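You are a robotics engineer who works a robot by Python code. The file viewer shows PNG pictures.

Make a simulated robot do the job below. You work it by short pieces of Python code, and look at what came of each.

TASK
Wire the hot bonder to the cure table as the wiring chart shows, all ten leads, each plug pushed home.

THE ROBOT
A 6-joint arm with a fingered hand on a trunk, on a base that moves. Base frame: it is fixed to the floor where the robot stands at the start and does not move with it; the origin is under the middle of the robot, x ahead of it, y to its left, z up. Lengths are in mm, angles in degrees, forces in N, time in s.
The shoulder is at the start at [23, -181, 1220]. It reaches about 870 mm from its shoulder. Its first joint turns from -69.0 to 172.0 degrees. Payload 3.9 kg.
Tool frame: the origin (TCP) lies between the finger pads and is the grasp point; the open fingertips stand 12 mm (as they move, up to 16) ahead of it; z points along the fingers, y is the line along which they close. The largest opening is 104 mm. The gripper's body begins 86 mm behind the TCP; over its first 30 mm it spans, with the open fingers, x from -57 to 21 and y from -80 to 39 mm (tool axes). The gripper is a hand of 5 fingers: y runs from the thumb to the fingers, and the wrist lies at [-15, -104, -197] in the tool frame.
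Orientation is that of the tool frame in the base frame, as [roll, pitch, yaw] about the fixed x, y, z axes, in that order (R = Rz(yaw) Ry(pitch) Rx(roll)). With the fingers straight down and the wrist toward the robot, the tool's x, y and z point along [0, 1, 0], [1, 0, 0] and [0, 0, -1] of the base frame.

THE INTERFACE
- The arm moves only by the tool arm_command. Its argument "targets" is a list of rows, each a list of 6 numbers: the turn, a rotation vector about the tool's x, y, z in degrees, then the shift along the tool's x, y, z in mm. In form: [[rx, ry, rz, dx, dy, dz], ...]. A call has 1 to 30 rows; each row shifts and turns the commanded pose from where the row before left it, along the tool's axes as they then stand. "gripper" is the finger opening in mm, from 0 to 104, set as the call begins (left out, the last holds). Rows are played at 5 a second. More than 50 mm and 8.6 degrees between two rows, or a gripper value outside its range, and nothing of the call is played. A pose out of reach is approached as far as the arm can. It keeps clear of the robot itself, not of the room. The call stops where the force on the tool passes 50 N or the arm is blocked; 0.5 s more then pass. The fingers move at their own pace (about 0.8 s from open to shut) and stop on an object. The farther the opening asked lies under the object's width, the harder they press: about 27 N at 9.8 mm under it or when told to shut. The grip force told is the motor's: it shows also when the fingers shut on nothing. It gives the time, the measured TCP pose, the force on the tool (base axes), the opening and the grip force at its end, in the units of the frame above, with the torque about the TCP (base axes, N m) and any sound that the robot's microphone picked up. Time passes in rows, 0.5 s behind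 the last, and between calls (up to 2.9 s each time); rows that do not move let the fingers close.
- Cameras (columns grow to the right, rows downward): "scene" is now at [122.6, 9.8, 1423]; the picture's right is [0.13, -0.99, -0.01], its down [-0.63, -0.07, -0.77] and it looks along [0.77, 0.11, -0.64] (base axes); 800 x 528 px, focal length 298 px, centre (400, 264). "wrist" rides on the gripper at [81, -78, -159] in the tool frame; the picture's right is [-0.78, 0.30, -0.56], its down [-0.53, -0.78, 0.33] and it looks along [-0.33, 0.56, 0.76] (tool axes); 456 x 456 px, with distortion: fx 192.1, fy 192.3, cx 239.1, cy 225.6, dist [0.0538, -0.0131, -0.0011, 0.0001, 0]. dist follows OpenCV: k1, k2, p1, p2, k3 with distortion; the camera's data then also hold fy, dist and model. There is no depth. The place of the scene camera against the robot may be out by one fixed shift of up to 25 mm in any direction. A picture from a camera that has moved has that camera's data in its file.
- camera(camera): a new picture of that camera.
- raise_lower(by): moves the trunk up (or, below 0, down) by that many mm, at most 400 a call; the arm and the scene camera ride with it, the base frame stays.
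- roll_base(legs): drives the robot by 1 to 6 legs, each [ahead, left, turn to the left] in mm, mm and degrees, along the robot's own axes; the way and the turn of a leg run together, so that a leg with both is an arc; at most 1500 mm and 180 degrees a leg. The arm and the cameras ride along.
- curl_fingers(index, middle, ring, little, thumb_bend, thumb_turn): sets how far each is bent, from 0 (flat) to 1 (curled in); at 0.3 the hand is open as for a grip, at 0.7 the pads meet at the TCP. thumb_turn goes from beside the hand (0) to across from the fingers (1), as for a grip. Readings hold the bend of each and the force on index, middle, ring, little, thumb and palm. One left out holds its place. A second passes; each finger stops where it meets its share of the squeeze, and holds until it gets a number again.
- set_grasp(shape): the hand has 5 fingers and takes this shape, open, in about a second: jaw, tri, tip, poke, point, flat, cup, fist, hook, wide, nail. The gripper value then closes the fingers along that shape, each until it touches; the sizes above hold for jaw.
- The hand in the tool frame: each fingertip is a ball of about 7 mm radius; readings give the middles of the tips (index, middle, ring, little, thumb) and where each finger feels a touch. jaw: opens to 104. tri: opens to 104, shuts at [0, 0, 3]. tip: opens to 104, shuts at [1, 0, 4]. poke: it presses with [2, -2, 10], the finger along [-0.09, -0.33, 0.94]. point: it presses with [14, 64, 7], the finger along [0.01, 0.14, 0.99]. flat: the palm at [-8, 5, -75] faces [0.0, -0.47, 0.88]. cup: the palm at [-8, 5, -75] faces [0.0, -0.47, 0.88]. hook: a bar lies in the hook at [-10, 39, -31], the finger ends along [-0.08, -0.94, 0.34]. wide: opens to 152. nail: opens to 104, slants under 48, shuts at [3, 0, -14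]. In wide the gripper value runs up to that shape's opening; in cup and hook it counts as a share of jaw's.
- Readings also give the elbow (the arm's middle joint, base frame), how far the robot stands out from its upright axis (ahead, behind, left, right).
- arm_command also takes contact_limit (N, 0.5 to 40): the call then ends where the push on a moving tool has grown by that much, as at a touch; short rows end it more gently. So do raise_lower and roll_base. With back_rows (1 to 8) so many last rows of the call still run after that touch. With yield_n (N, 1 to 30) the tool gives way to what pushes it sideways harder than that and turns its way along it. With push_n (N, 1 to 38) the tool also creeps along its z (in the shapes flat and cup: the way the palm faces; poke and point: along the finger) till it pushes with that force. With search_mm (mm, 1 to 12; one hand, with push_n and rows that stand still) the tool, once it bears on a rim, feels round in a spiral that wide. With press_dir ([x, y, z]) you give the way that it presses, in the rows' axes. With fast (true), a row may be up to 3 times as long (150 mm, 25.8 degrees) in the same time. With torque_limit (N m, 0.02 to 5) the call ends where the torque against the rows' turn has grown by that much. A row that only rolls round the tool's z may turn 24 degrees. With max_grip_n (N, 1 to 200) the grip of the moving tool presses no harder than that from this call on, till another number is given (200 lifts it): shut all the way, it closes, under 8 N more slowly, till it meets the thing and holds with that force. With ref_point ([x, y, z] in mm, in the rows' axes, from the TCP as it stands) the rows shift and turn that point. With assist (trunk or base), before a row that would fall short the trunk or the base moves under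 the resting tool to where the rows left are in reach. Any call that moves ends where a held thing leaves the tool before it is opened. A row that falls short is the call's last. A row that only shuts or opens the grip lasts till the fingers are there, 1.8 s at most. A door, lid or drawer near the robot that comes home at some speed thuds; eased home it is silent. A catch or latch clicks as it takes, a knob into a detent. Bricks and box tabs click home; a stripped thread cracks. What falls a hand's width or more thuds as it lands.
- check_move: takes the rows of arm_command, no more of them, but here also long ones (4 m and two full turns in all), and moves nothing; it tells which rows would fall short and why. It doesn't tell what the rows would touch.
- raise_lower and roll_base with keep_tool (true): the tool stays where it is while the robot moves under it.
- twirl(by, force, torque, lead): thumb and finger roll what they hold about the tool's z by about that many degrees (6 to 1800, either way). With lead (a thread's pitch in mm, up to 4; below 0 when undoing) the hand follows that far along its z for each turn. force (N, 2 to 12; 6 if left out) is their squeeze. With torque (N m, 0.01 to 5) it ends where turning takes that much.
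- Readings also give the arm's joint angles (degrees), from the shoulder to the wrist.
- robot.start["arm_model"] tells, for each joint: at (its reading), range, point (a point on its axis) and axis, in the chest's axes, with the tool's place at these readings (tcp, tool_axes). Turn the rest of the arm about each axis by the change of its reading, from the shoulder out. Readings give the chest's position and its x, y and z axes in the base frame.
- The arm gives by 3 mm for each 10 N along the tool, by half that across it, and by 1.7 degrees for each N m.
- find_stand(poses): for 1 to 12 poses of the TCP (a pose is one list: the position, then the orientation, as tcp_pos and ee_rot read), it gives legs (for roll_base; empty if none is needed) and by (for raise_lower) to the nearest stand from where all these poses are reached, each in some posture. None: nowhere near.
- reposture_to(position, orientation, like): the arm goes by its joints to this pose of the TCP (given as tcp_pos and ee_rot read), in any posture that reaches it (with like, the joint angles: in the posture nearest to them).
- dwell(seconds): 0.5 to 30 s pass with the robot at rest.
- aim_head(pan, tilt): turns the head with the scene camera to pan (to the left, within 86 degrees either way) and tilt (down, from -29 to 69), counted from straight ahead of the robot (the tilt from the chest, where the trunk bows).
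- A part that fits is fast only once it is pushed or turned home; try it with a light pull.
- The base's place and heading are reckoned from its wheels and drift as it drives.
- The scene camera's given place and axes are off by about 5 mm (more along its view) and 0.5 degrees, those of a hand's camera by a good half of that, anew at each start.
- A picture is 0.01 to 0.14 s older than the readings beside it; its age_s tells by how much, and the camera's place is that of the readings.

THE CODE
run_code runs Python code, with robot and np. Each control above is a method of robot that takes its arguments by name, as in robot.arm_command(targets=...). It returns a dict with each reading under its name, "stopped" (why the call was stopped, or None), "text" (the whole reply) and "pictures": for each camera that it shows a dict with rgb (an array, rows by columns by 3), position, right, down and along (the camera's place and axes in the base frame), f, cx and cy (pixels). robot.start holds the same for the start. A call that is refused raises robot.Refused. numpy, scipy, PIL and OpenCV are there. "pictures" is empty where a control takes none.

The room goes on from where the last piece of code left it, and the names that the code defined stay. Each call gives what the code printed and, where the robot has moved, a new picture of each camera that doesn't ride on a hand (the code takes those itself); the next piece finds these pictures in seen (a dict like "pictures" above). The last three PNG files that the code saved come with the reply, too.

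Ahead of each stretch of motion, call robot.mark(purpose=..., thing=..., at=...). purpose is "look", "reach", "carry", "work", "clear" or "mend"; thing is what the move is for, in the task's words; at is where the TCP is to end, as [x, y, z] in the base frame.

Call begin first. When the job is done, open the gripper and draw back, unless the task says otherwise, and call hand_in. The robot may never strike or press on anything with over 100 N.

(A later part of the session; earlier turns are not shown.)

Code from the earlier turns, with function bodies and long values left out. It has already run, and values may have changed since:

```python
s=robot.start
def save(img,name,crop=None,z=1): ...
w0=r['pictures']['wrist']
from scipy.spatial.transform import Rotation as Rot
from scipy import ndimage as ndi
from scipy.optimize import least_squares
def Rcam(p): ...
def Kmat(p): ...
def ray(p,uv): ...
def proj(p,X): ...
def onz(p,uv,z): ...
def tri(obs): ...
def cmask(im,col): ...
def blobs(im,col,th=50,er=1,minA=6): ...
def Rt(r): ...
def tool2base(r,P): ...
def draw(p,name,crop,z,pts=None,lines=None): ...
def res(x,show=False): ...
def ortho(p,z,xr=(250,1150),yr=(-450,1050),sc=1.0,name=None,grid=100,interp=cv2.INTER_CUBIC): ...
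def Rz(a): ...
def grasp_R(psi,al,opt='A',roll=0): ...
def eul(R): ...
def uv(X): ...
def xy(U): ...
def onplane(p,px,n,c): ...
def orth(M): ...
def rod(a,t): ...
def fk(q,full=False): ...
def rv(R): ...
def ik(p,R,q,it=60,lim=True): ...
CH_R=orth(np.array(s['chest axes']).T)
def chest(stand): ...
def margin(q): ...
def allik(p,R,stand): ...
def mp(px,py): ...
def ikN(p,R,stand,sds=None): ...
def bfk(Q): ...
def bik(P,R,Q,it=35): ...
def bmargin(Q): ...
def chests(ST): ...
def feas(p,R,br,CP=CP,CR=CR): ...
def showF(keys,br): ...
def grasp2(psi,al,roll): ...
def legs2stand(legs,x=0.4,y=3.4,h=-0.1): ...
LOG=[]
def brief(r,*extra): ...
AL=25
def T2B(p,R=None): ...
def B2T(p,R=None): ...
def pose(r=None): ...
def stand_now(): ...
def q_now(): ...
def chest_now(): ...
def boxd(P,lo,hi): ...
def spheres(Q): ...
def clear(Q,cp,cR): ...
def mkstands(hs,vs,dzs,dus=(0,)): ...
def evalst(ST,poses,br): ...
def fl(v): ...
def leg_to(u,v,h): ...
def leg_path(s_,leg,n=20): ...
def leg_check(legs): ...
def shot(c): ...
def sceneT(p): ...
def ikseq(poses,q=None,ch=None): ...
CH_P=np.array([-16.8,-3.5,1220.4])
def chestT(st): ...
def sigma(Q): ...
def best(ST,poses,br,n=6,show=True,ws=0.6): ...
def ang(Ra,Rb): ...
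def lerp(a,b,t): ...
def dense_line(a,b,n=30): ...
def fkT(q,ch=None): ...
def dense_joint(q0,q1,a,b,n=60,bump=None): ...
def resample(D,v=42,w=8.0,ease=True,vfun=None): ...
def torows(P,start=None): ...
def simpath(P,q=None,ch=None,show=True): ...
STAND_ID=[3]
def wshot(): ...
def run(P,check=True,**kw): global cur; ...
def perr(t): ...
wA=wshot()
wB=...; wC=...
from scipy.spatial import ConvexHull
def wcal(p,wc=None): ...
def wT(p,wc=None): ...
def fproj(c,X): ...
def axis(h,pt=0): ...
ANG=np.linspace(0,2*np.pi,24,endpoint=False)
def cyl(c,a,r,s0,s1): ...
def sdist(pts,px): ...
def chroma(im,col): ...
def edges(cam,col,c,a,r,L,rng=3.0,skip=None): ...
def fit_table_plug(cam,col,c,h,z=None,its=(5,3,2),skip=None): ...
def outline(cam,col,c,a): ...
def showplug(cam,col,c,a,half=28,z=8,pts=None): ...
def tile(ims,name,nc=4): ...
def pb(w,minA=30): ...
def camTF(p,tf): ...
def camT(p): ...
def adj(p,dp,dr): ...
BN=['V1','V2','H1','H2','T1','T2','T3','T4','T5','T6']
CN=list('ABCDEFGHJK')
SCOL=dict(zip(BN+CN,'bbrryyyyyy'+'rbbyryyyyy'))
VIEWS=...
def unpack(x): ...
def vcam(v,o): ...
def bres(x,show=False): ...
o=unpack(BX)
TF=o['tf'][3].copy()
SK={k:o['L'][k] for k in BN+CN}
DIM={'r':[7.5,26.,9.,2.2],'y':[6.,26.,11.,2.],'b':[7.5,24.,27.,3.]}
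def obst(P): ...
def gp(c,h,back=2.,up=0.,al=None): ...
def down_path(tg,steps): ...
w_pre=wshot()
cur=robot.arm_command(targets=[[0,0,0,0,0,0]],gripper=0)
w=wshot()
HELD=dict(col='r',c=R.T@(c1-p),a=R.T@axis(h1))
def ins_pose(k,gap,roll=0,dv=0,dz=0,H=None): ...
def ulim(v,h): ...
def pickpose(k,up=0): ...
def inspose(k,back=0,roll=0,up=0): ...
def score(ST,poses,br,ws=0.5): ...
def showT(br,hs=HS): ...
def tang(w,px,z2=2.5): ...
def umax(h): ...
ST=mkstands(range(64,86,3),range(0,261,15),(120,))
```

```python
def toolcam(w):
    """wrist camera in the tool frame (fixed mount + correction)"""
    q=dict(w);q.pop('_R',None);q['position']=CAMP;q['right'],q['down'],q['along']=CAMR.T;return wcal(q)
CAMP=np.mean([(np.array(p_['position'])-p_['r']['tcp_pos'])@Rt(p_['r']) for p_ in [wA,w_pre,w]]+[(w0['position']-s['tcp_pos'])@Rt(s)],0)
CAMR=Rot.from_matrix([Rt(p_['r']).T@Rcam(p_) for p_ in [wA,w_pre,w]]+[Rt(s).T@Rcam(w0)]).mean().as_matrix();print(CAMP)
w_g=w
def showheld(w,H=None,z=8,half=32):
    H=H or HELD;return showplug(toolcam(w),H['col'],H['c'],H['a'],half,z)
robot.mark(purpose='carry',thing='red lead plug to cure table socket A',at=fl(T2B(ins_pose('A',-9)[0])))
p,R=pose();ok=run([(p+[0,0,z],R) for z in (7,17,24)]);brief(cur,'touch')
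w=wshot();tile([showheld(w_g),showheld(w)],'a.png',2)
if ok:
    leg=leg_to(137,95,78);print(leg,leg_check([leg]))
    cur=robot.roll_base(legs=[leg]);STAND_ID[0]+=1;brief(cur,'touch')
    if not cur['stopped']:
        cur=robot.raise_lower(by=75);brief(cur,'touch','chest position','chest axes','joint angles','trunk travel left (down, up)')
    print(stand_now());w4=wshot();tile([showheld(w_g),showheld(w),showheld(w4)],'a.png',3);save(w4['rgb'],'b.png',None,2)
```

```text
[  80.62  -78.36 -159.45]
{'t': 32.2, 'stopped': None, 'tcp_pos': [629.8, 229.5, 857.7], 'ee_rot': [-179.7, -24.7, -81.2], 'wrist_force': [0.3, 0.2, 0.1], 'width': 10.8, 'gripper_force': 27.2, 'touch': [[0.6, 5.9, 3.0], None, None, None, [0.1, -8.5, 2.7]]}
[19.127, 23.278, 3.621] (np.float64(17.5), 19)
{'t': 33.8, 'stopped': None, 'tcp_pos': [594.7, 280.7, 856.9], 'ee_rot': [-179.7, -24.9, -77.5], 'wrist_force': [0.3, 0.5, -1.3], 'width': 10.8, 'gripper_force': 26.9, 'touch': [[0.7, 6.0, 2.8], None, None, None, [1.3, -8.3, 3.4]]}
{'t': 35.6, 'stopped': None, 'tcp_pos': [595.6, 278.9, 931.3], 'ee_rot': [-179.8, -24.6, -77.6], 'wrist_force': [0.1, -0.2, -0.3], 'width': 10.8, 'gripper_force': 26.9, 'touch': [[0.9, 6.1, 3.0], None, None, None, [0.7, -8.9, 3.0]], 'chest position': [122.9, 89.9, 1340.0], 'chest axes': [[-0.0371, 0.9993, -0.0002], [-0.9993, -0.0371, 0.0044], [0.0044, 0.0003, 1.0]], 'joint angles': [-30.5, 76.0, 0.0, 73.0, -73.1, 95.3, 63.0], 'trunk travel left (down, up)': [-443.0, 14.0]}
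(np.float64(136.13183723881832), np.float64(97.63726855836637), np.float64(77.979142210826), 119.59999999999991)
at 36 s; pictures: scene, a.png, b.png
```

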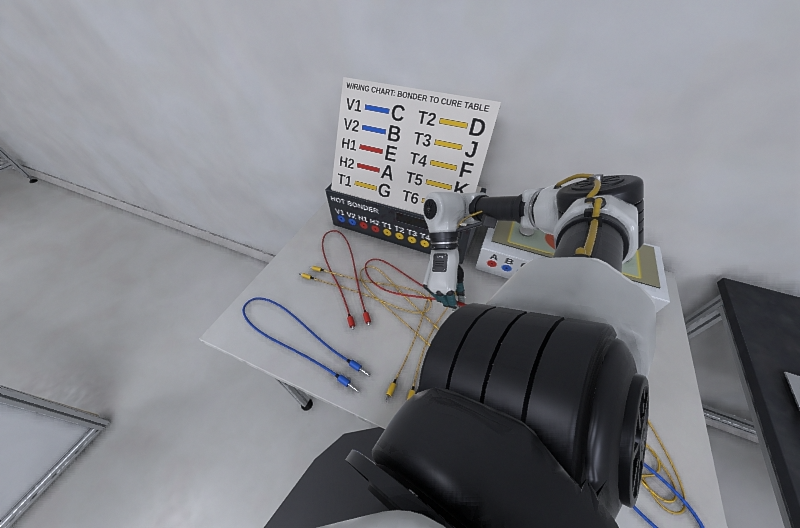

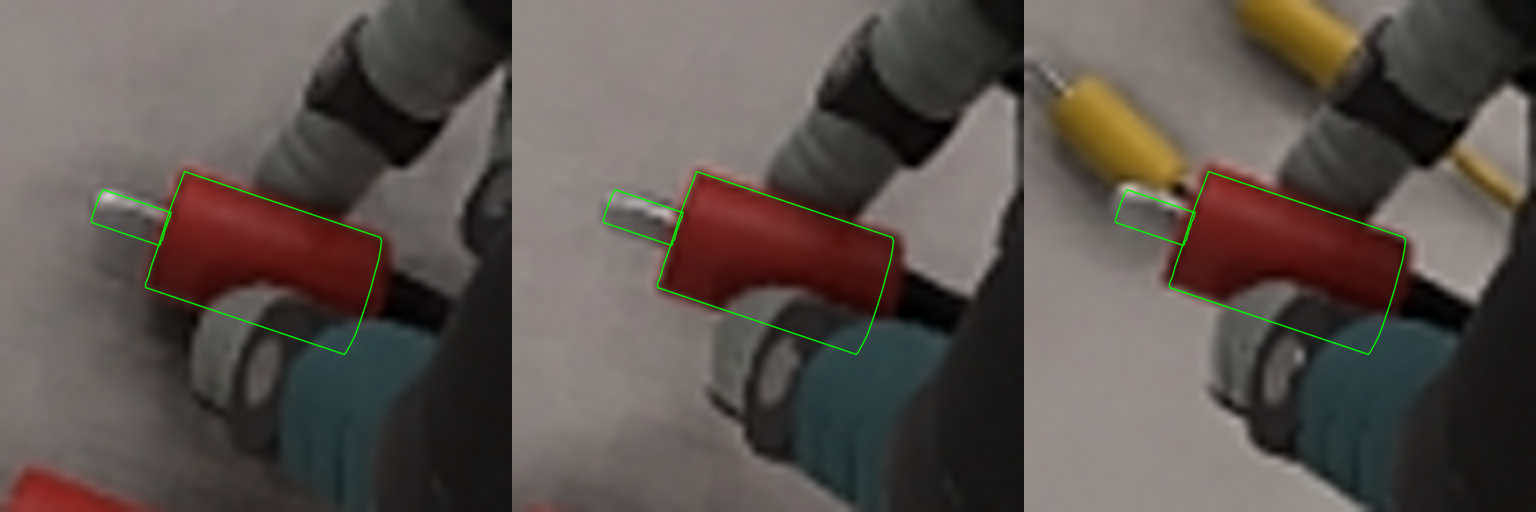

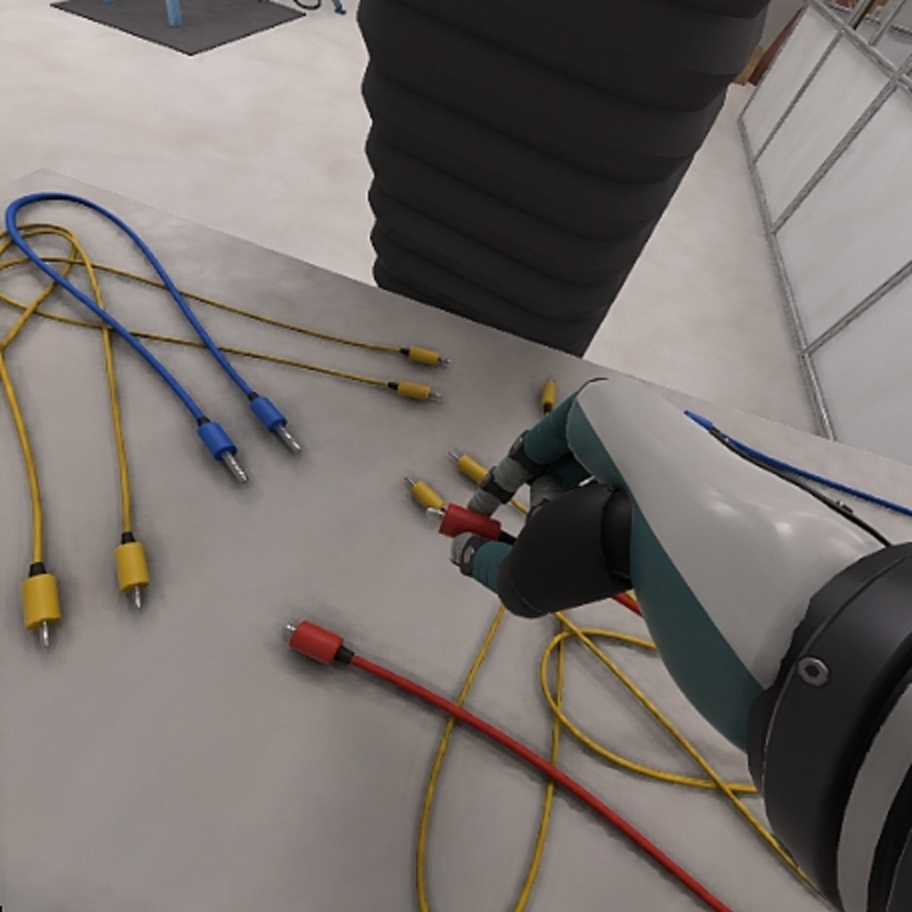

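```python
def chestT(st):
    dz=st[3];pit=float(np.interp(dz,[-100,0,45,120],[7,2.76,1.31,0.0]));Rb=Rz(st[2])
    Rl=Rot.from_euler('y',pit-2.76,degrees=True).as_matrix()@CH_R
    return np.array([st[0],st[1],0])+Rb@(CH_P+[(pit-2.76)*3,0,0])+np.array([0,0,st[3]]),Rb@Rl
print(chestT(stand_now())[0],chest_now()[0])
tgt=ins_pose('A',45,dz=3)
D=dense_line(pose(),tgt,40);P=resample(D);Qs,_=simpath(P)
Q,E=ikseq([tgt],[-37,76,81,-128,84,2]);print(Q,E)
D=dense_joint(q_now(),Q[0],pose(),tgt);P=resample(D);Qs,_=simpath(P);print(np.array([p for p,R in P]))
```

```text
[ 134.34   72.4  1340.  ] [ 136.87   64.33 1340.  ]
{'n': 13, 'err': np.float64(0.0), 'margin': [33.0, 72.0, 64.0, 33.0, 3.0, 112.0], 'clear': 60, 'sigma': 33, 'step': 9, 'zmin': 873, 'qend': [-33.0, 75.0, 80.0, -131.0, 86.0, -2.0]}
[[ -33.32   74.82   80.32 -130.96   86.43   -1.74]] [0.]
{'n': 13, 'err': np.float64(0.0), 'margin': [33.0, 72.0, 64.0, 33.0, 18.0, 112.0], 'clear': 64, 'sigma': 29, 'step': 6, 'zmin': 873, 'qend': [-33.0, 75.0, 80.0, -131.0, 86.0, -2.0]}
[[647.78 126.36 924.83]
 [659.74 117.89 914.21]
 [672.27 110.37 905.  ]
 [685.2  103.85 897.12]
 [698.36  98.3  890.49]
 [711.61  93.73 885.04]
 [724.85  90.1  880.69]
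 [737.95  87.36 877.37]
 [750.85  85.47 874.99]
 [763.47  84.38 873.5 ]
 [775.78  84.02 872.85]
 [784.19  84.19 872.86]
 [787.74  84.36 872.97]]
at 36 s; pictures: none, as the robot has not moved
```

```python
def chestT(st):
    dz=st[3];pit=float(np.interp(dz,[-100,0,45,120],[7,2.76,1.31,0.0]));Rb=Rz(st[2])
    Rl=Rot.from_euler('y',pit-2.76,degrees=True).as_matrix()@CH_R
    return np.array([st[0],st[1],0])+Rb@(CH_P+[float(np.interp(dz,[0,45,120],[0,-6,-16])),-3,0])+np.array([0,0,st[3]]),Rb@Rl
run(P);print(perr(tgt));brief(cur,'touch','joint angles')
w=wshot();cam=wT(w)
def disc(k,r=14.,du=0): return SK[k]+np.c_[np.full(24,du),r*np.cos(ANG),r*np.sin(ANG)]
def showsock(cam,name,crop=(0,0,456,456),z=3,extra=[]):
    L=[]
    for k in SK:
        if (SK[k]-cam['position'])@cam['along']>0.45*np.linalg.norm(SK[k]-cam['position']):
            V=fproj(cam,disc(k));L.append(np.r_[V,V[:1]])
    return draw(cam,name,crop,z,None,L+extra)
showsock(cam,'a.png');tile([showheld(w_g),showheld(w)],'b.png',2)
```

```text
(array([0. , 0.9, 2.1]), array([-0.4, -0.3, -0.1]))
{'t': 39.7, 'stopped': None, 'tcp_pos': [748.7, 270.1, 875.1], 'ee_rot': [179.6, -25.0, 12.3], 'wrist_force': [0.7, -0.9, 0.5], 'width': 9.6, 'gripper_force': 27.3, 'touch': [[1.3, 6.2, 2.8], None, None, None, [1.5, -9.0, 2.6]], 'joint angles': [-34.3, 75.9, 0.0, 81.3, -130.3, 86.5, -0.5]}
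at 41 s; pictures: scene, a.png, b.png
```

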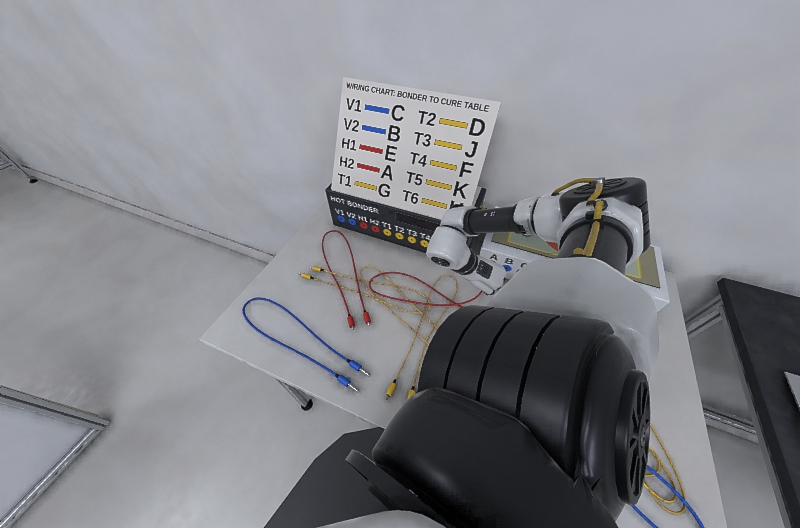

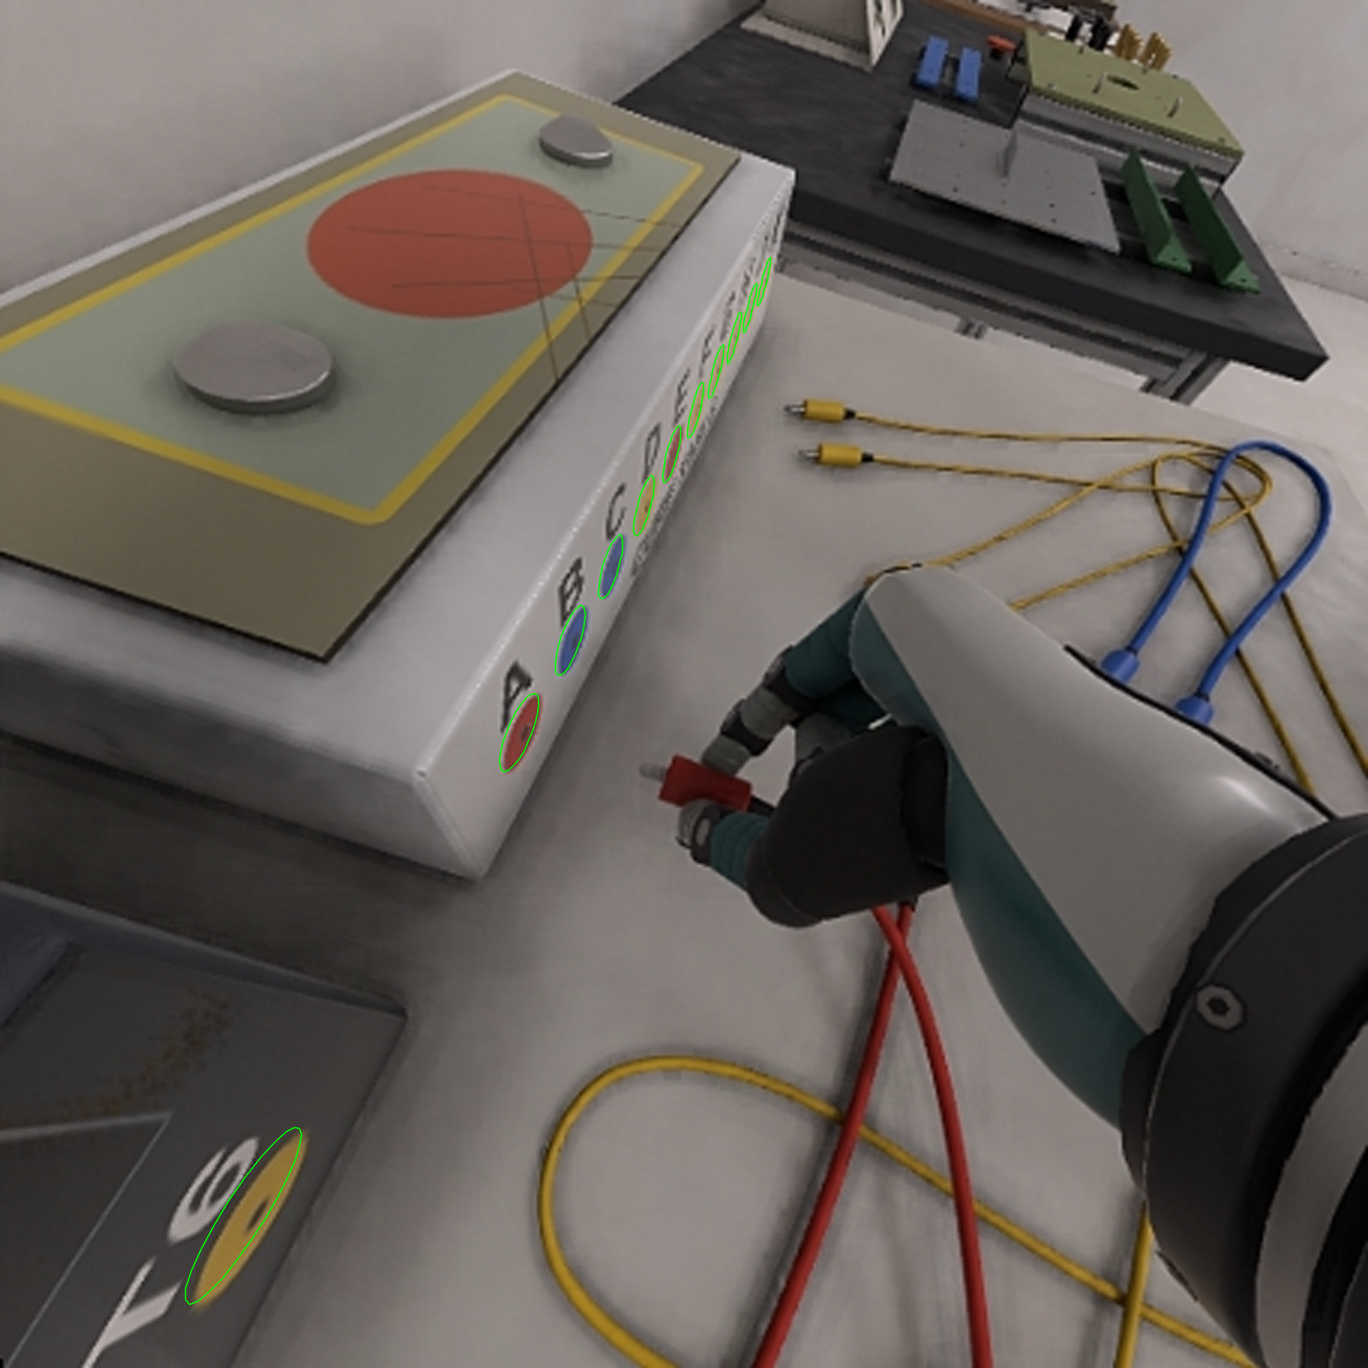

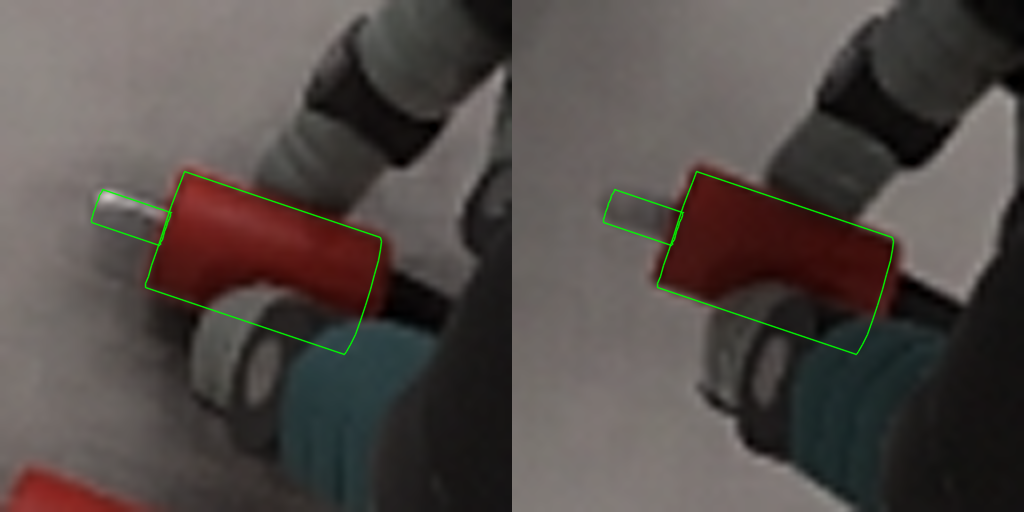

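```python
RS=14.
def ring(c,r,th=0): return c+(np.c_[np.zeros(24),r*np.cos(ANG),r*np.sin(ANG)])@Rz(th).T
def edges_poly(cam,col,pts,rng=2.5):
    H=ConvexHull(pts);V=pts[H.vertices];V=np.r_[V,V[:1]]
    seg=np.diff(V,axis=0);ln=np.linalg.norm(seg,axis=1);S=np.r_[0,np.cumsum(ln)];ss=np.arange(0,S[-1],1.0);i=np.searchsorted(S,ss,'right')-1
    t=seg[i]/ln[i,None];b=V[i]+t*(ss-S[i])[:,None];n=np.c_[t[:,1],-t[:,0]]
    ch=chroma(cam['rgb'],col);o=np.arange(-rng-2,rng+2.01,0.25);X=b[:,None]+n[:,None]*o[None,:,None]
    pr=ndi.map_coordinates(ch,[X[...,1],X[...,0]],order=1,mode='nearest');fg=np.percentile(pr.max(1),60);out=[];k=5;Hh,Ww=ch.shape
    for j in range(len(b)):
        p=pr[j]
        if not(2<b[j,0]<Ww-3 and 2<b[j,1]<Hh-3): continue
        g=p[:-2*k]-p[2*k:];m=np.argmax(g*np.exp(-0.5*(o[k:-k]/(1.5*rng))**2))+k
        hi=p[max(0,m-8):m].max();lo=p[m+2:m+10].min()
        if hi<0.5*fg or lo>0.3*fg or fg<18: continue
        lv=(hi+lo)/2;cand=[q for q in range(max(0,m-5),min(len(p)-1,m+5)) if p[q]>=lv>p[q+1]]
        if cand: q=cand[0];out.append(b[j]+n[j]*(o[q]+0.25*(p[q]-lv)/(p[q]-p[q+1])))
    return np.array(out).reshape(-1,2),len(b)
def fit_sock(cam,keys,ref,x=None,free=(0,1,2),its=(4,2.5,1.5),prior=(30,30,3,2,1)):
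    """x=(du,dv,dtheta,dz,dr) of the socket row about socket ref"""
    x=np.zeros(5) if x is None else np.array(x,float);free=list(free)
    cen=lambda k,x:SK[ref]+Rz(x[2])@(SK[k]-SK[ref])+[x[0],x[1],x[3]]
    for rg in its:
        E={}
        for k in keys:
            e,nb=edges_poly(cam,SCOL[k],fproj(cam,ring(cen(k,x),RS+x[4],x[2])),rg)
            if len(e)>0.35*nb and len(e)>8: E[k]=e
        if not E: return None,None,None
        def rs(y):
            z=x.copy();z[free]=y;return np.r_[np.concatenate([sdist(fproj(cam,ring(cen(k,z),RS+z[4],z[2])),e) for k,e in E.items()]),0.3*(z/np.array(prior))[free]]
        g=least_squares(rs,x[free],loss='cauchy',f_scale=0.25*rg);x[free]=g.x
    return x,{k:len(e) for k,e in E.items()},float(np.median(np.abs(g.fun)))
for k in CN: SK[k]=np.array([857.1,-103.9+(4.5-CN.index(k))*42,864.8])
for k in BN: SK[k]=np.array([857.1,395.1+(4.5-BN.index(k))*42,864.8])
print(fit_sock(cam,'ABCDEF','A',free=(0,1,2,4)))
print(fit_sock(cam,'ABCDEF','A',free=(0,1,2,3,4)))
print(fit_sock(cam,['T6'],'T6',free=(0,1,4)))
print(fit_sock(cam,list('ABCDEF')+['T6'],'A',free=(0,1,2,3,4)))
for nm,ks,rf in (('w0','CDEFGHJK','F'),('wA',BN[5:],'T4'),('w3',BN[4:],'T4'),('w2','ABCDEF','C')):
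    cm=vcam(VIEWS[nm],o);print(nm,fit_sock(cm,ks,rf,free=(0,1,2,3,4),prior=(30,30,3,10,2)))
showsock(cam,'a.png',(140,150,260,290),8);
```

```text
(array([-1.26, -0.63,  0.06,  0.  ,  0.28]), {'A': 63, 'B': 54, 'C': 49, 'D': 43, 'E': 39, 'F': 32}, 0.16417788981661374)
(array([-1.11, -0.92,  0.04, -0.39,  0.31]), {'A': 63, 'B': 54, 'C': 49, 'D': 42, 'E': 37, 'F': 31}, 0.16332165175981572)
(array([-1.24,  0.98,  0.  ,  0.  , -0.35]), {'T6': 141}, 0.05241715285808368)
(array([-1.66,  0.54,  0.04,  1.57, -0.36]), {'A': 61, 'B': 52, 'C': 47, 'D': 43, 'E': 38, 'F': 33, 'T6': 142}, 0.13401124323519298)
w0 (array([ 2.9 ,  0.28,  0.26, -2.46, -0.48]), {'C': 48, 'D': 45, 'E': 41, 'F': 38, 'G': 36, 'H': 33, 'J': 31, 'K': 29}, 0.05943026893966419)
wA (array([ 0.92,  0.79,  0.13, -1.07, -0.59]), {'T2': 29, 'T3': 31, 'T4': 33, 'T5': 36, 'T6': 39}, 0.07612373635554093)
w3 (array([-1.52,  0.56, -0.06,  2.01, -0.65]), {'T1': 30, 'T2': 33, 'T3': 35, 'T4': 38, 'T5': 41, 'T6': 45}, 0.06454393741432796)
w2 (array([-0.08,  0.07,  0.  , -0.06, -0.36]), {'A': 35, 'B': 37, 'C': 39, 'D': 41, 'E': 43, 'F': 45}, 0.10499300250381793)
at 41 s; pictures: a.png
```

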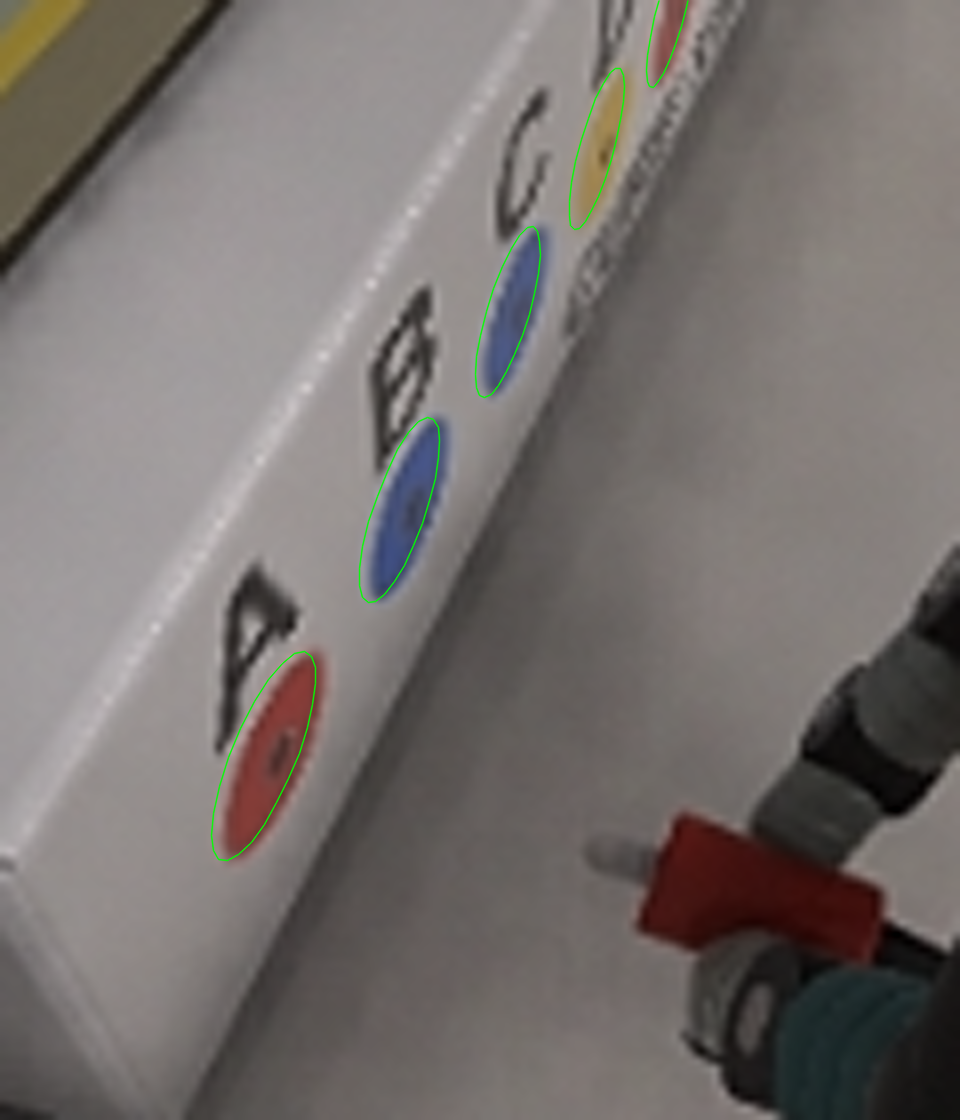

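```python
def apply_sock(x,ref):
    """move the table frame so that the socket model matches what was seen"""
    global TF
    seen_=T2B(SK[ref]+[x[0],x[1],0]);th=TF[2]+x[2];TF=np.r_[(seen_-Rz(th)@SK[ref])[:2],th]
RS=13.8;DIM['r'][1]=27.
x,_,_=fit_sock(cam,'ABCDEF','A',free=(0,1,2,4));print(x);apply_sock(x,'A');print(TF)
GA=grasp_R(0,AL).T   # columns: plug-forward, left, up in tool axes
def hpose(y): return GA@np.array(y[:3]),GA@axis(y[3],y[4])
def hpar(H):
    a=GA.T@H['a'];return np.r_[GA.T@H['c'],np.degrees(np.arctan2(a[1],a[0])),np.degrees(np.arcsin(a[2]))]
def fit_held(w,H,free=(0,1,3),its=(3,2,1.5),prior=(20,20,2,30,5)):
    cam=toolcam(w);col=H['col'];r,L=DIM[col][:2];y0=hpar(H);y=y0.copy();free=list(free)
    th=fproj(cam,np.array([[0,-r-5.5,2.5],[-2,-r-12,-14]]))
    def skip(e):
        t=np.clip((e-th[0])@(th[1]-th[0])/((th[1]-th[0])@(th[1]-th[0])),0,3);return np.linalg.norm(e-th[0]-t*(th[1]-th[0]))<11.5
    for rg in its:
        c,a=hpose(y);e,nb=edges(cam,col,c,a,r,L,rg,skip)
        def rs(v):
            z=y.copy();z[free]=v;c,a=hpose(z);return np.r_[sdist(fproj(cam,cyl(c,a,r,-L/2,L/2)),e),0.3*((z-y0)/np.array(prior))[free]]
        g=least_squares(rs,y[free],loss='cauchy',f_scale=0.25*rg);y[free]=g.x
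    c,a=hpose(y);return dict(col=col,c=c,a=a),y,float(np.median(np.abs(g.fun))),e
Hg,y,e,E_=fit_held(w_g,HELD);print(y,e,len(E_))
H1,y,e,E_=fit_held(w,Hg);print(y,e,len(E_));print(fit_held(w,Hg,free=(0,1,3,4),prior=(20,20,2,30,30))[1:3],fit_held(w_g,Hg,free=(0,1,3,4),prior=(20,20,2,30,30))[1:3])
HELD=H1
tgt=ins_pose('A',6);P=resample(dense_line(pose(),tgt),v=18);simpath(P);run(P);print(perr(tgt))
w=wshot();cam=wT(w);x,n_,e=fit_sock(cam,'ABCD','A',free=(0,1,4));print(x,n_,e)
H1,y,e,E_=fit_held(w,HELD);print(y,e)
p,R=pose();draw(cam,'a.png',(180,210,270,300),10,fproj(cam,np.array([SK['A']+[x[0],x[1],0]])),outline(toolcam(w),'r',H1['c'],H1['a']));
```

```text
[-1.26 -0.63  0.06  0.    0.48]
[ 5.27 -7.84 14.28]
[ 2.26 -0.09 -5.19  1.51  0.29] 0.1267132702359106 56
[ 2.56  0.05 -5.19 -0.47  0.29] 0.09055657543325424 56
(array([ 2.22,  0.05, -5.19,  4.06,  9.76]), 0.07985367312085145) (array([ 2.15, -0.09, -5.19,  1.12, -0.49]), 0.12481148564614841)
{'n': 4, 'err': np.float64(0.0), 'margin': [34.0, 72.0, 65.0, 30.0, 29.0, 162.0], 'clear': 41, 'sigma': 42, 'step': 3, 'zmin': 870, 'qend': [-29.0, 73.0, 73.0, -134.0, 84.0, -10.0]}
(array([ 1.7,  0.8, -1.5]), array([0.2, 0.3, 0.2]))
[ 0.58 -0.28  0.    0.    9.9 ] {'C': 48, 'D': 44} 0.11462986662536423
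[ 2.25  0.14 -5.19  0.54  0.29] 0.09954794605536676
at 45 s; pictures: scene, a.png
```

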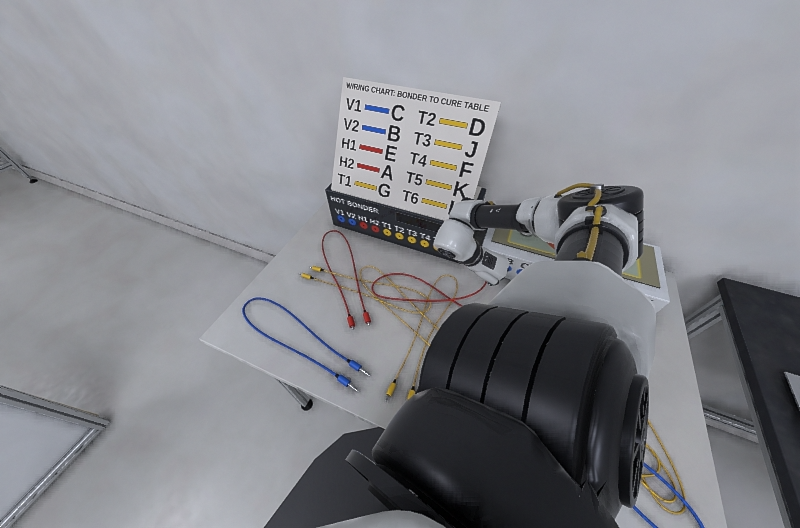

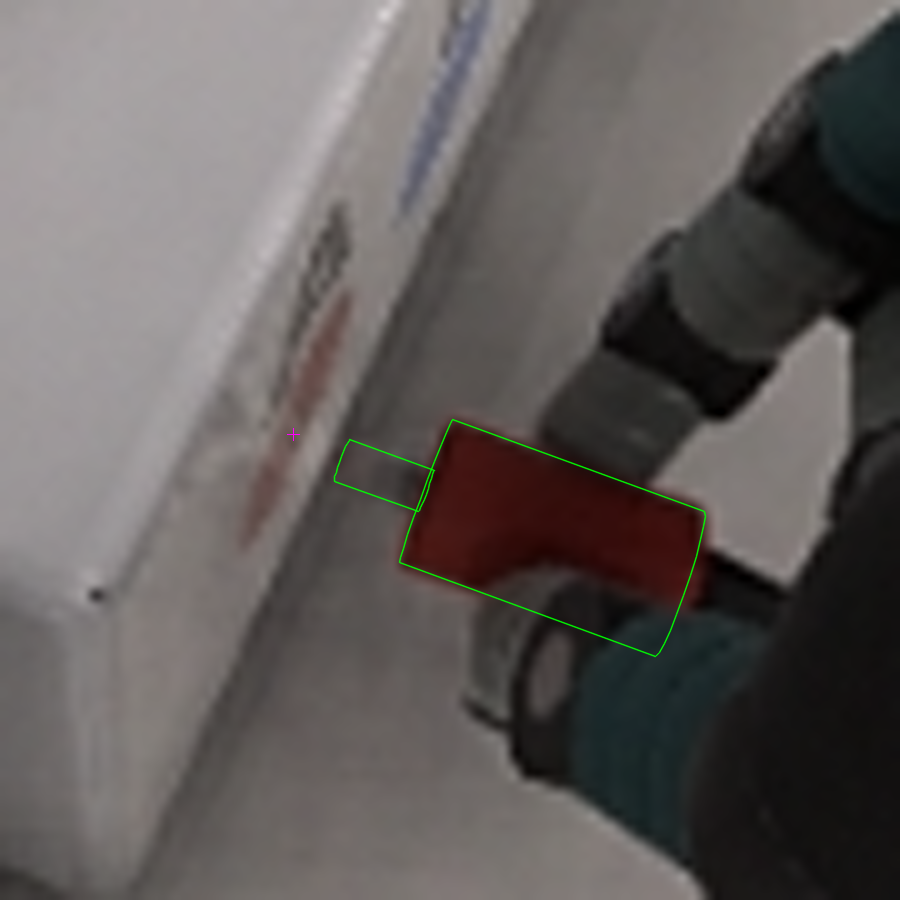

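```python
def tipnow(H=None):
    H=H or HELD;p,R=pose();r,L,pl,_=DIM[H['col']];return p+R@(H['c']+H['a']*(L/2+pl))
def ftab(): return Rz(TF[2]).T@np.array(cur.get('mean force',cur['wrist_force']))
def rep(k): print('tip-socket',(tipnow()-SK[k]).round(1),'F',ftab().round(1),'w',cur['width'],'touch',cur.get('touch') and [cur['touch'][0],cur['touch'][4]],[l for l in cur['text'].split('\n') if any(t in l for t in('sound','heard','click','search','felt','stopped','sank'))])
HELD=H1
robot.mark(purpose='work',thing='red plug into socket A',at=fl(T2B(ins_pose('A',-9)[0])))
run([ins_pose('A',g) for g in (4,2.5,1,-0.5,-2,-3.5,-5)],contact_limit=4);rep('A');print(cur['text'])
w=wshot();draw(wT(w),'a.png',(180,210,270,300),10,fproj(wT(w),SK['A'][None]),outline(toolcam(w),'r',HELD['c'],HELD['a']));
```

```text
STOP stopped in row 7: the force on the tool changed by as much as was asked; the commanded pose now lies on the row's line, as far along as the tool got
tip-socket [-0.1 -1.5 -0.2] F [ 0.9 -1.  -1.4] w 9.6 touch [[0.8, 6.3, 2.4], [0.0, -7.7, 1.6]] ["stopped in row 7: the force on the tool changed by as much as was asked; the commanded pose now lies on the row's line, as far along as the tool got"]
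t: 47.2
tcp_pos: [791.2, 278.5, 869.8]
ee_rot: [-180.0, -24.8, 13.5]
wrist_force: [1.1, -0.8, -1.4]
moment: [-0.04, 0.06, -0.03]
width: 9.6
gripper_force: 26.8
shape: tip
bend: [0.68, 1.0, 1.0, 1.0, 0.64, 1.0]
finger forces: [24.4, 0.0, 0.0, 0.1, 23.4, 0.0]
fingertips: [[0.8, 10.4, 4.2], [-9.7, -2.4, -59.1], [-25.2, -4.1, -65.0], [-36.6, -6.1, -70.1], [-0.5, -12.9, 2.2]]
touch: [[0.8, 6.3, 2.4], -, -, -, [0.0, -7.7, 1.6]]
joint angles: [-28.9, 73.3, 0.0, 72.5, -133.8, 84.0, -9.8]
elbow: [614.9, 129.0, 1244.5]
joints allow a turn about the tool's z of: [90.0, -60.0]
trunk travel left (down, up): [-443.0, 14.0]
robot x, y, heading: [114.1, 122.0, 92.2]
stands out: [284.0, 312.0, 296.0, 695.0]
chest position: [122.9, 90.1, 1339.7]
chest axes: [[-0.0371, 0.9993, -0.0002], [-0.9993, -0.0371, 0.005], [0.005, 0.0004, 1.0]]
head pan, tilt: [-54.9, 50.1]
stops so far: 2
stopped in row 7: the force on the tool changed by as much as was asked; the commanded pose now lies on the row's line, as far along as the tool got
at 47 s; pictures: scene, a.png
```

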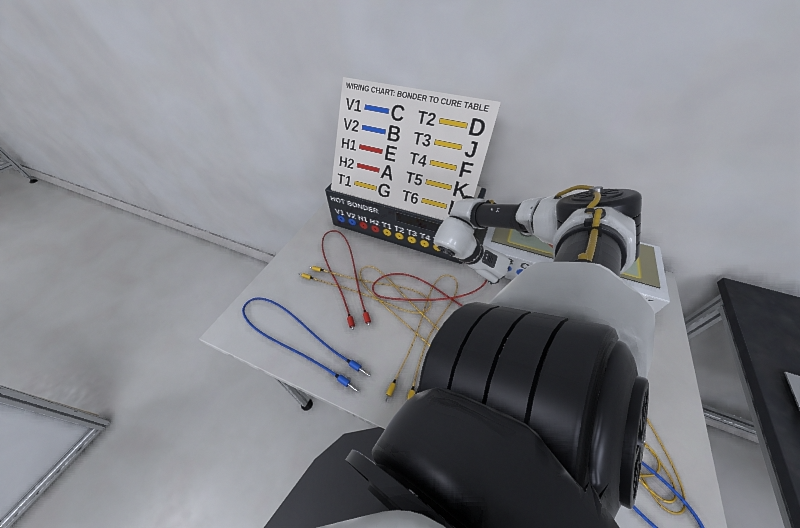

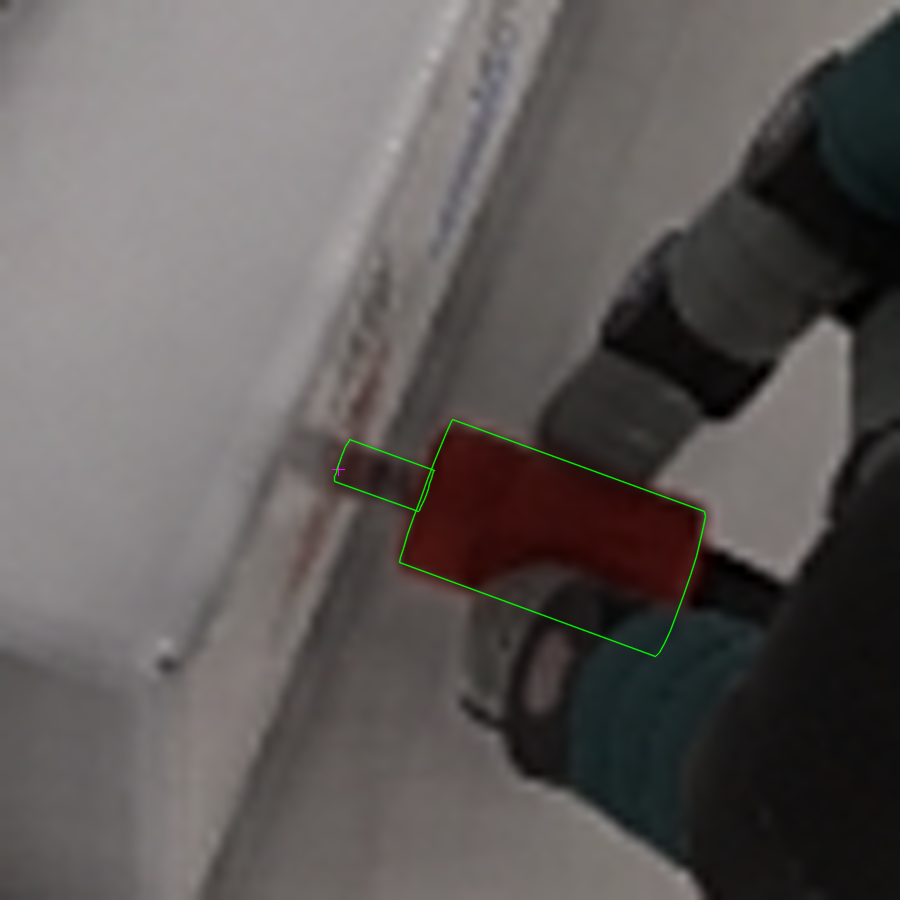

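```python
def pdir(sign=1): return fl(pose()[1].T@np.array([sign,0,0.]))
cur=robot.arm_command(targets=[[0]*6]*3,push_n=15,search_mm=4,press_dir=pdir());print(cur['text']);rep('A')
w=wshot();draw(wT(w),'a.png',(180,210,270,300),10,fproj(wT(w),SK['A'][None]),outline(toolcam(w),'r',HELD['c'],HELD['a']));
```

```text
t: 65.4
tcp_pos: [799.6, 279.9, 868.6]
ee_rot: [-179.8, -23.8, 14.5]
wrist_force: [-5.4, -0.7, 1.6]
mean force: [-6.33, -1.11, -0.81]
moment: [0.02, 0.01, 0.03]
width: 8.8
gripper_force: 27.0
shape: tip
bend: [0.69, 1.0, 1.0, 1.0, 0.64, 1.0]
finger forces: [24.8, 0.0, 0.0, 0.0, 24.4, 0.1]
fingertips: [[1.4, 9.0, 2.8], [-9.7, -2.4, -59.1], [-25.2, -4.1, -65.0], [-36.6, -6.1, -70.1], [0.6, -14.2, 2.2]]
touch: [[1.5, 5.9, 3.3], -, -, -, [0.6, -9.5, 2.6]]
joint angles: [-27.8, 72.9, 0.0, 69.8, -133.8, 82.6, -13.7]
elbow: [613.3, 131.7, 1239.5]
joints allow a turn about the tool's z of: [110.0, -60.0]
the tool went since the first touch: [6.1, 1.2, -0.5]
trunk travel left (down, up): [-443.0, 14.0]
robot x, y, heading: [114.2, 122.1, 92.2]
stands out: [284.0, 312.0, 296.0, 703.0]
chest position: [121.7, 90.1, 1339.7]
chest axes: [[-0.0372, 0.9993, 0.0], [-0.9993, -0.0372, 0.0037], [0.0037, 0.0001, 1.0]]
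head pan, tilt: [-54.9, 50.1]
heard: snap
stops so far: 2
stopped in row 3: it sank and bears again, or is held from two sides; the commanded pose is now the measured one
tip-socket [ 8.3 -1.7 -1.8] F [-6.4  0.5 -0.8] w 8.8 touch [[1.5, 5.9, 3.3], [0.6, -9.5, 2.6]] ['heard: snap', 'stopped in row 3: it sank and bears again, or is held from two sides; the commanded pose is now the measured one']
at 65 s; pictures: scene, a.png
```

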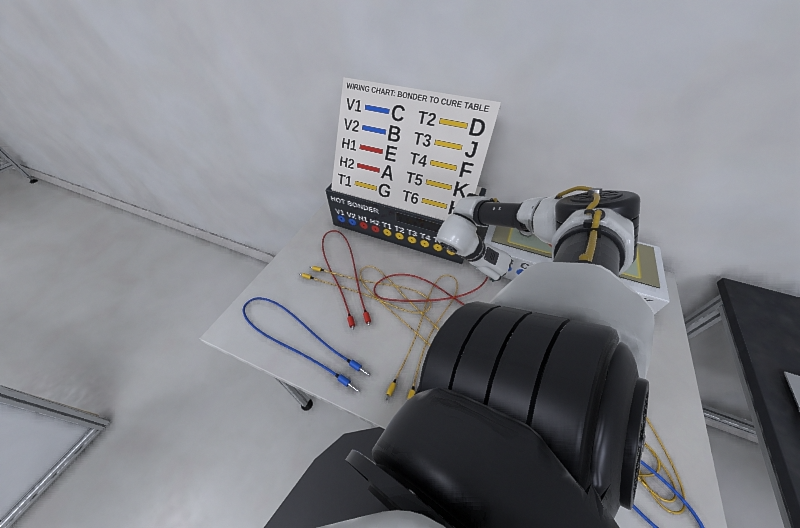

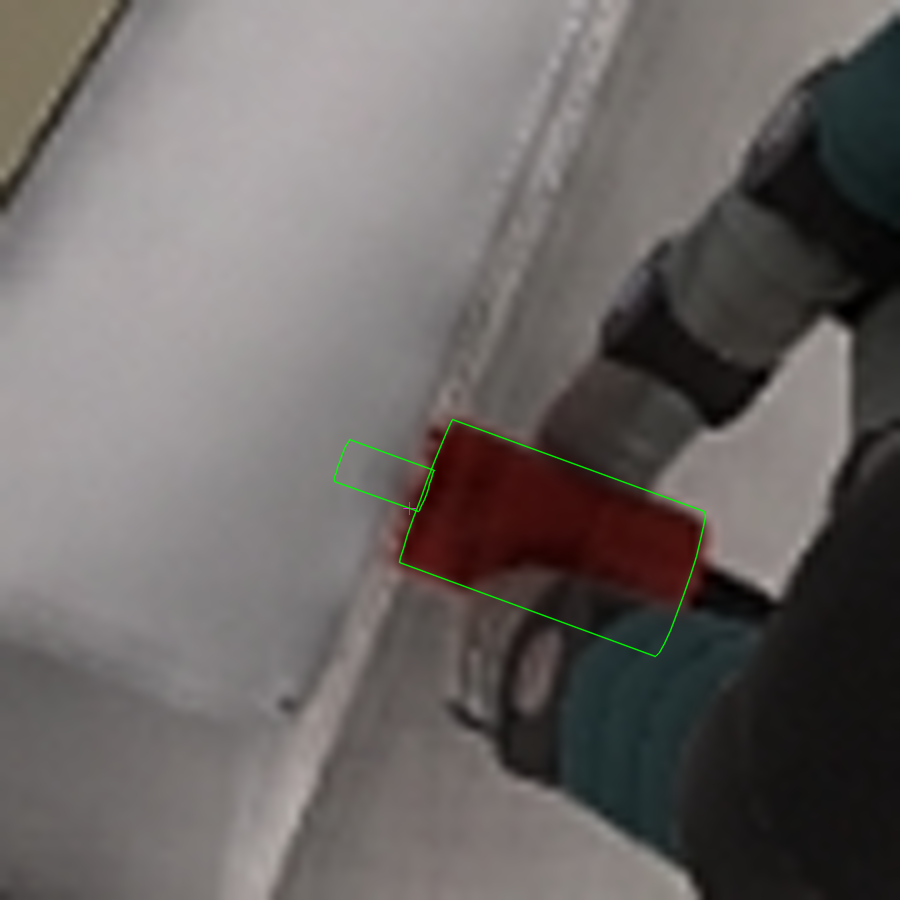

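```python
def shift(dv,**kw):
    """small relative rows given as table-frame steps"""
    global cur
    R=pose()[1];cur=robot.arm_command(targets=[[0,0,0]+fl(R.T@np.array(d_,float)) for d_ in dv],**kw);LOG.append(cur['text'])
shift([[-0.7,0,0]]*3+[[0,0,0]]*2);rep('A')
```

```text
tip-socket [ 8.  -1.3 -1.7] F [-0.6  0.4  0. ] w 9.3 touch [[1.2, 6.1, 2.9], [1.1, -8.5, 1.4]] []
at 67 s; pictures: scene
```

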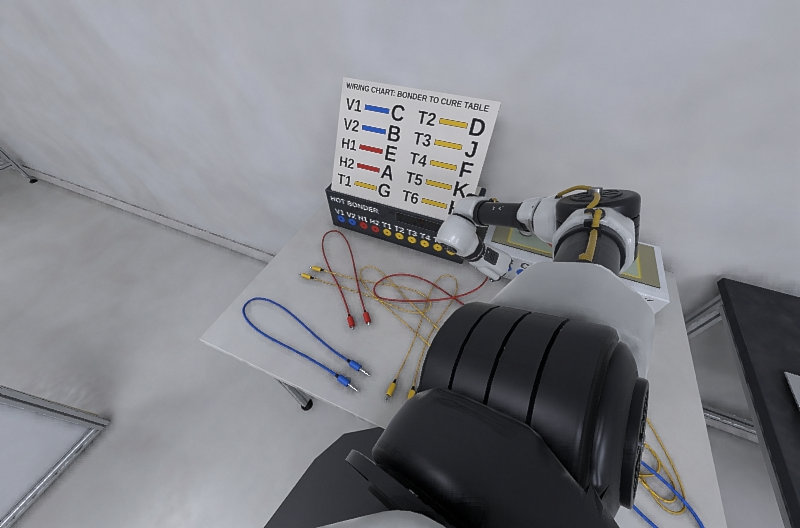

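```python
shift([[-0.65,0,0]]*2+[[0,0,0]]*2);rep('A')
w=wshot();draw(wT(w),'a.png',(180,210,270,300),10,fproj(wT(w),SK['A'][None]),outline(toolcam(w),'r',HELD['c'],HELD['a']));
```

```text
tip-socket [ 7.9 -1.3 -1.7] F [-0.1 -0.3 -0.5] w 9.3 touch [[0.2, 6.5, 3.2], [1.2, -9.8, 2.8]] []
at 67 s; pictures: scene, a.png
```

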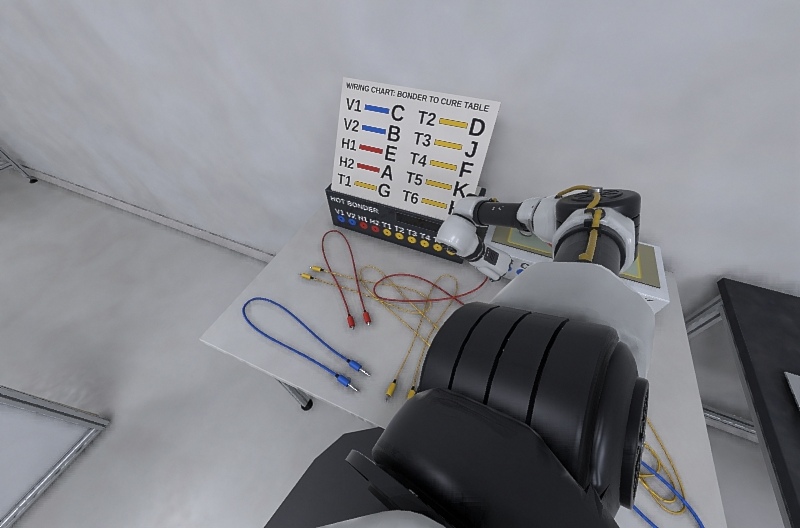

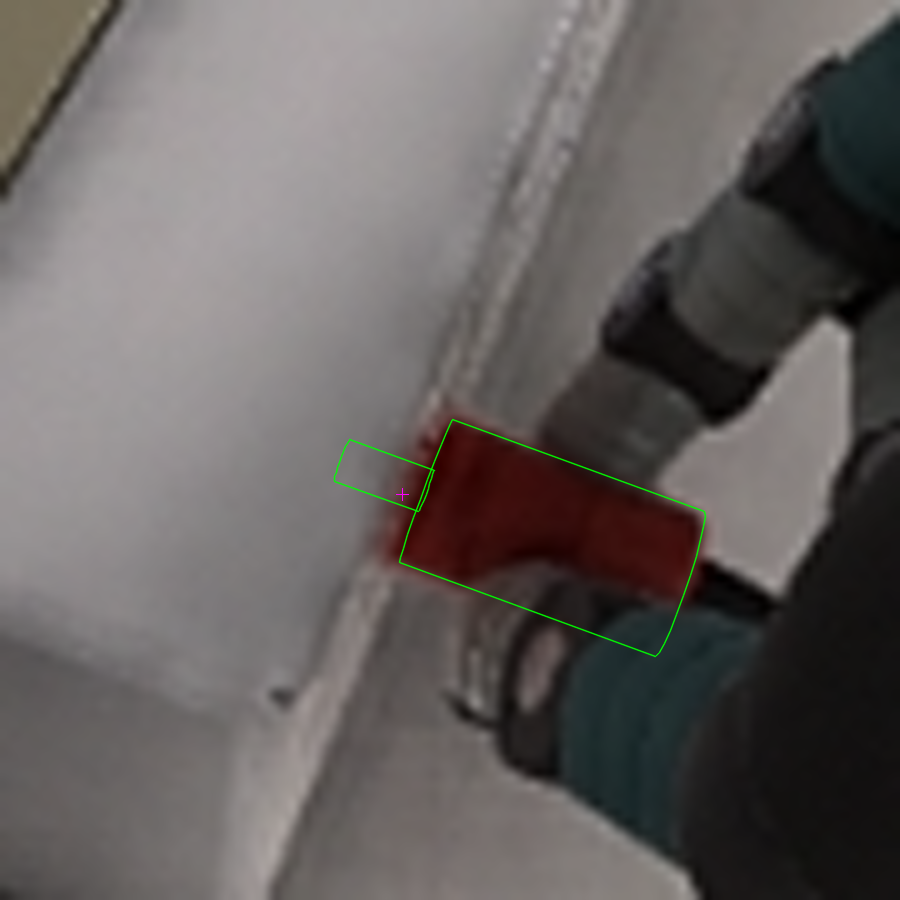

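```python
shift([[-0.6,0,0]]*7,contact_limit=3);rep('A');print(cur['wrist_force'],cur['t'])
w=wshot();draw(wT(w),'a.png',(180,210,270,300),10,fproj(wT(w),SK['A'][None]),outline(toolcam(w),'r',HELD['c'],HELD['a']));
```

```text
tip-socket [ 8.3 -0.4 -2.1] F [ 1.3 -0.3  1.2] w 9.3 touch [[0.2, 6.6, 3.0], [1.7, -8.9, 2.7]] ["stopped in row 3: the force on the tool changed by as much as was asked; the commanded pose now lies on the row's line, as far along as the tool got"]
[1.3, 0.0, 1.2] 68.6
at 69 s; pictures: scene, a.png
```

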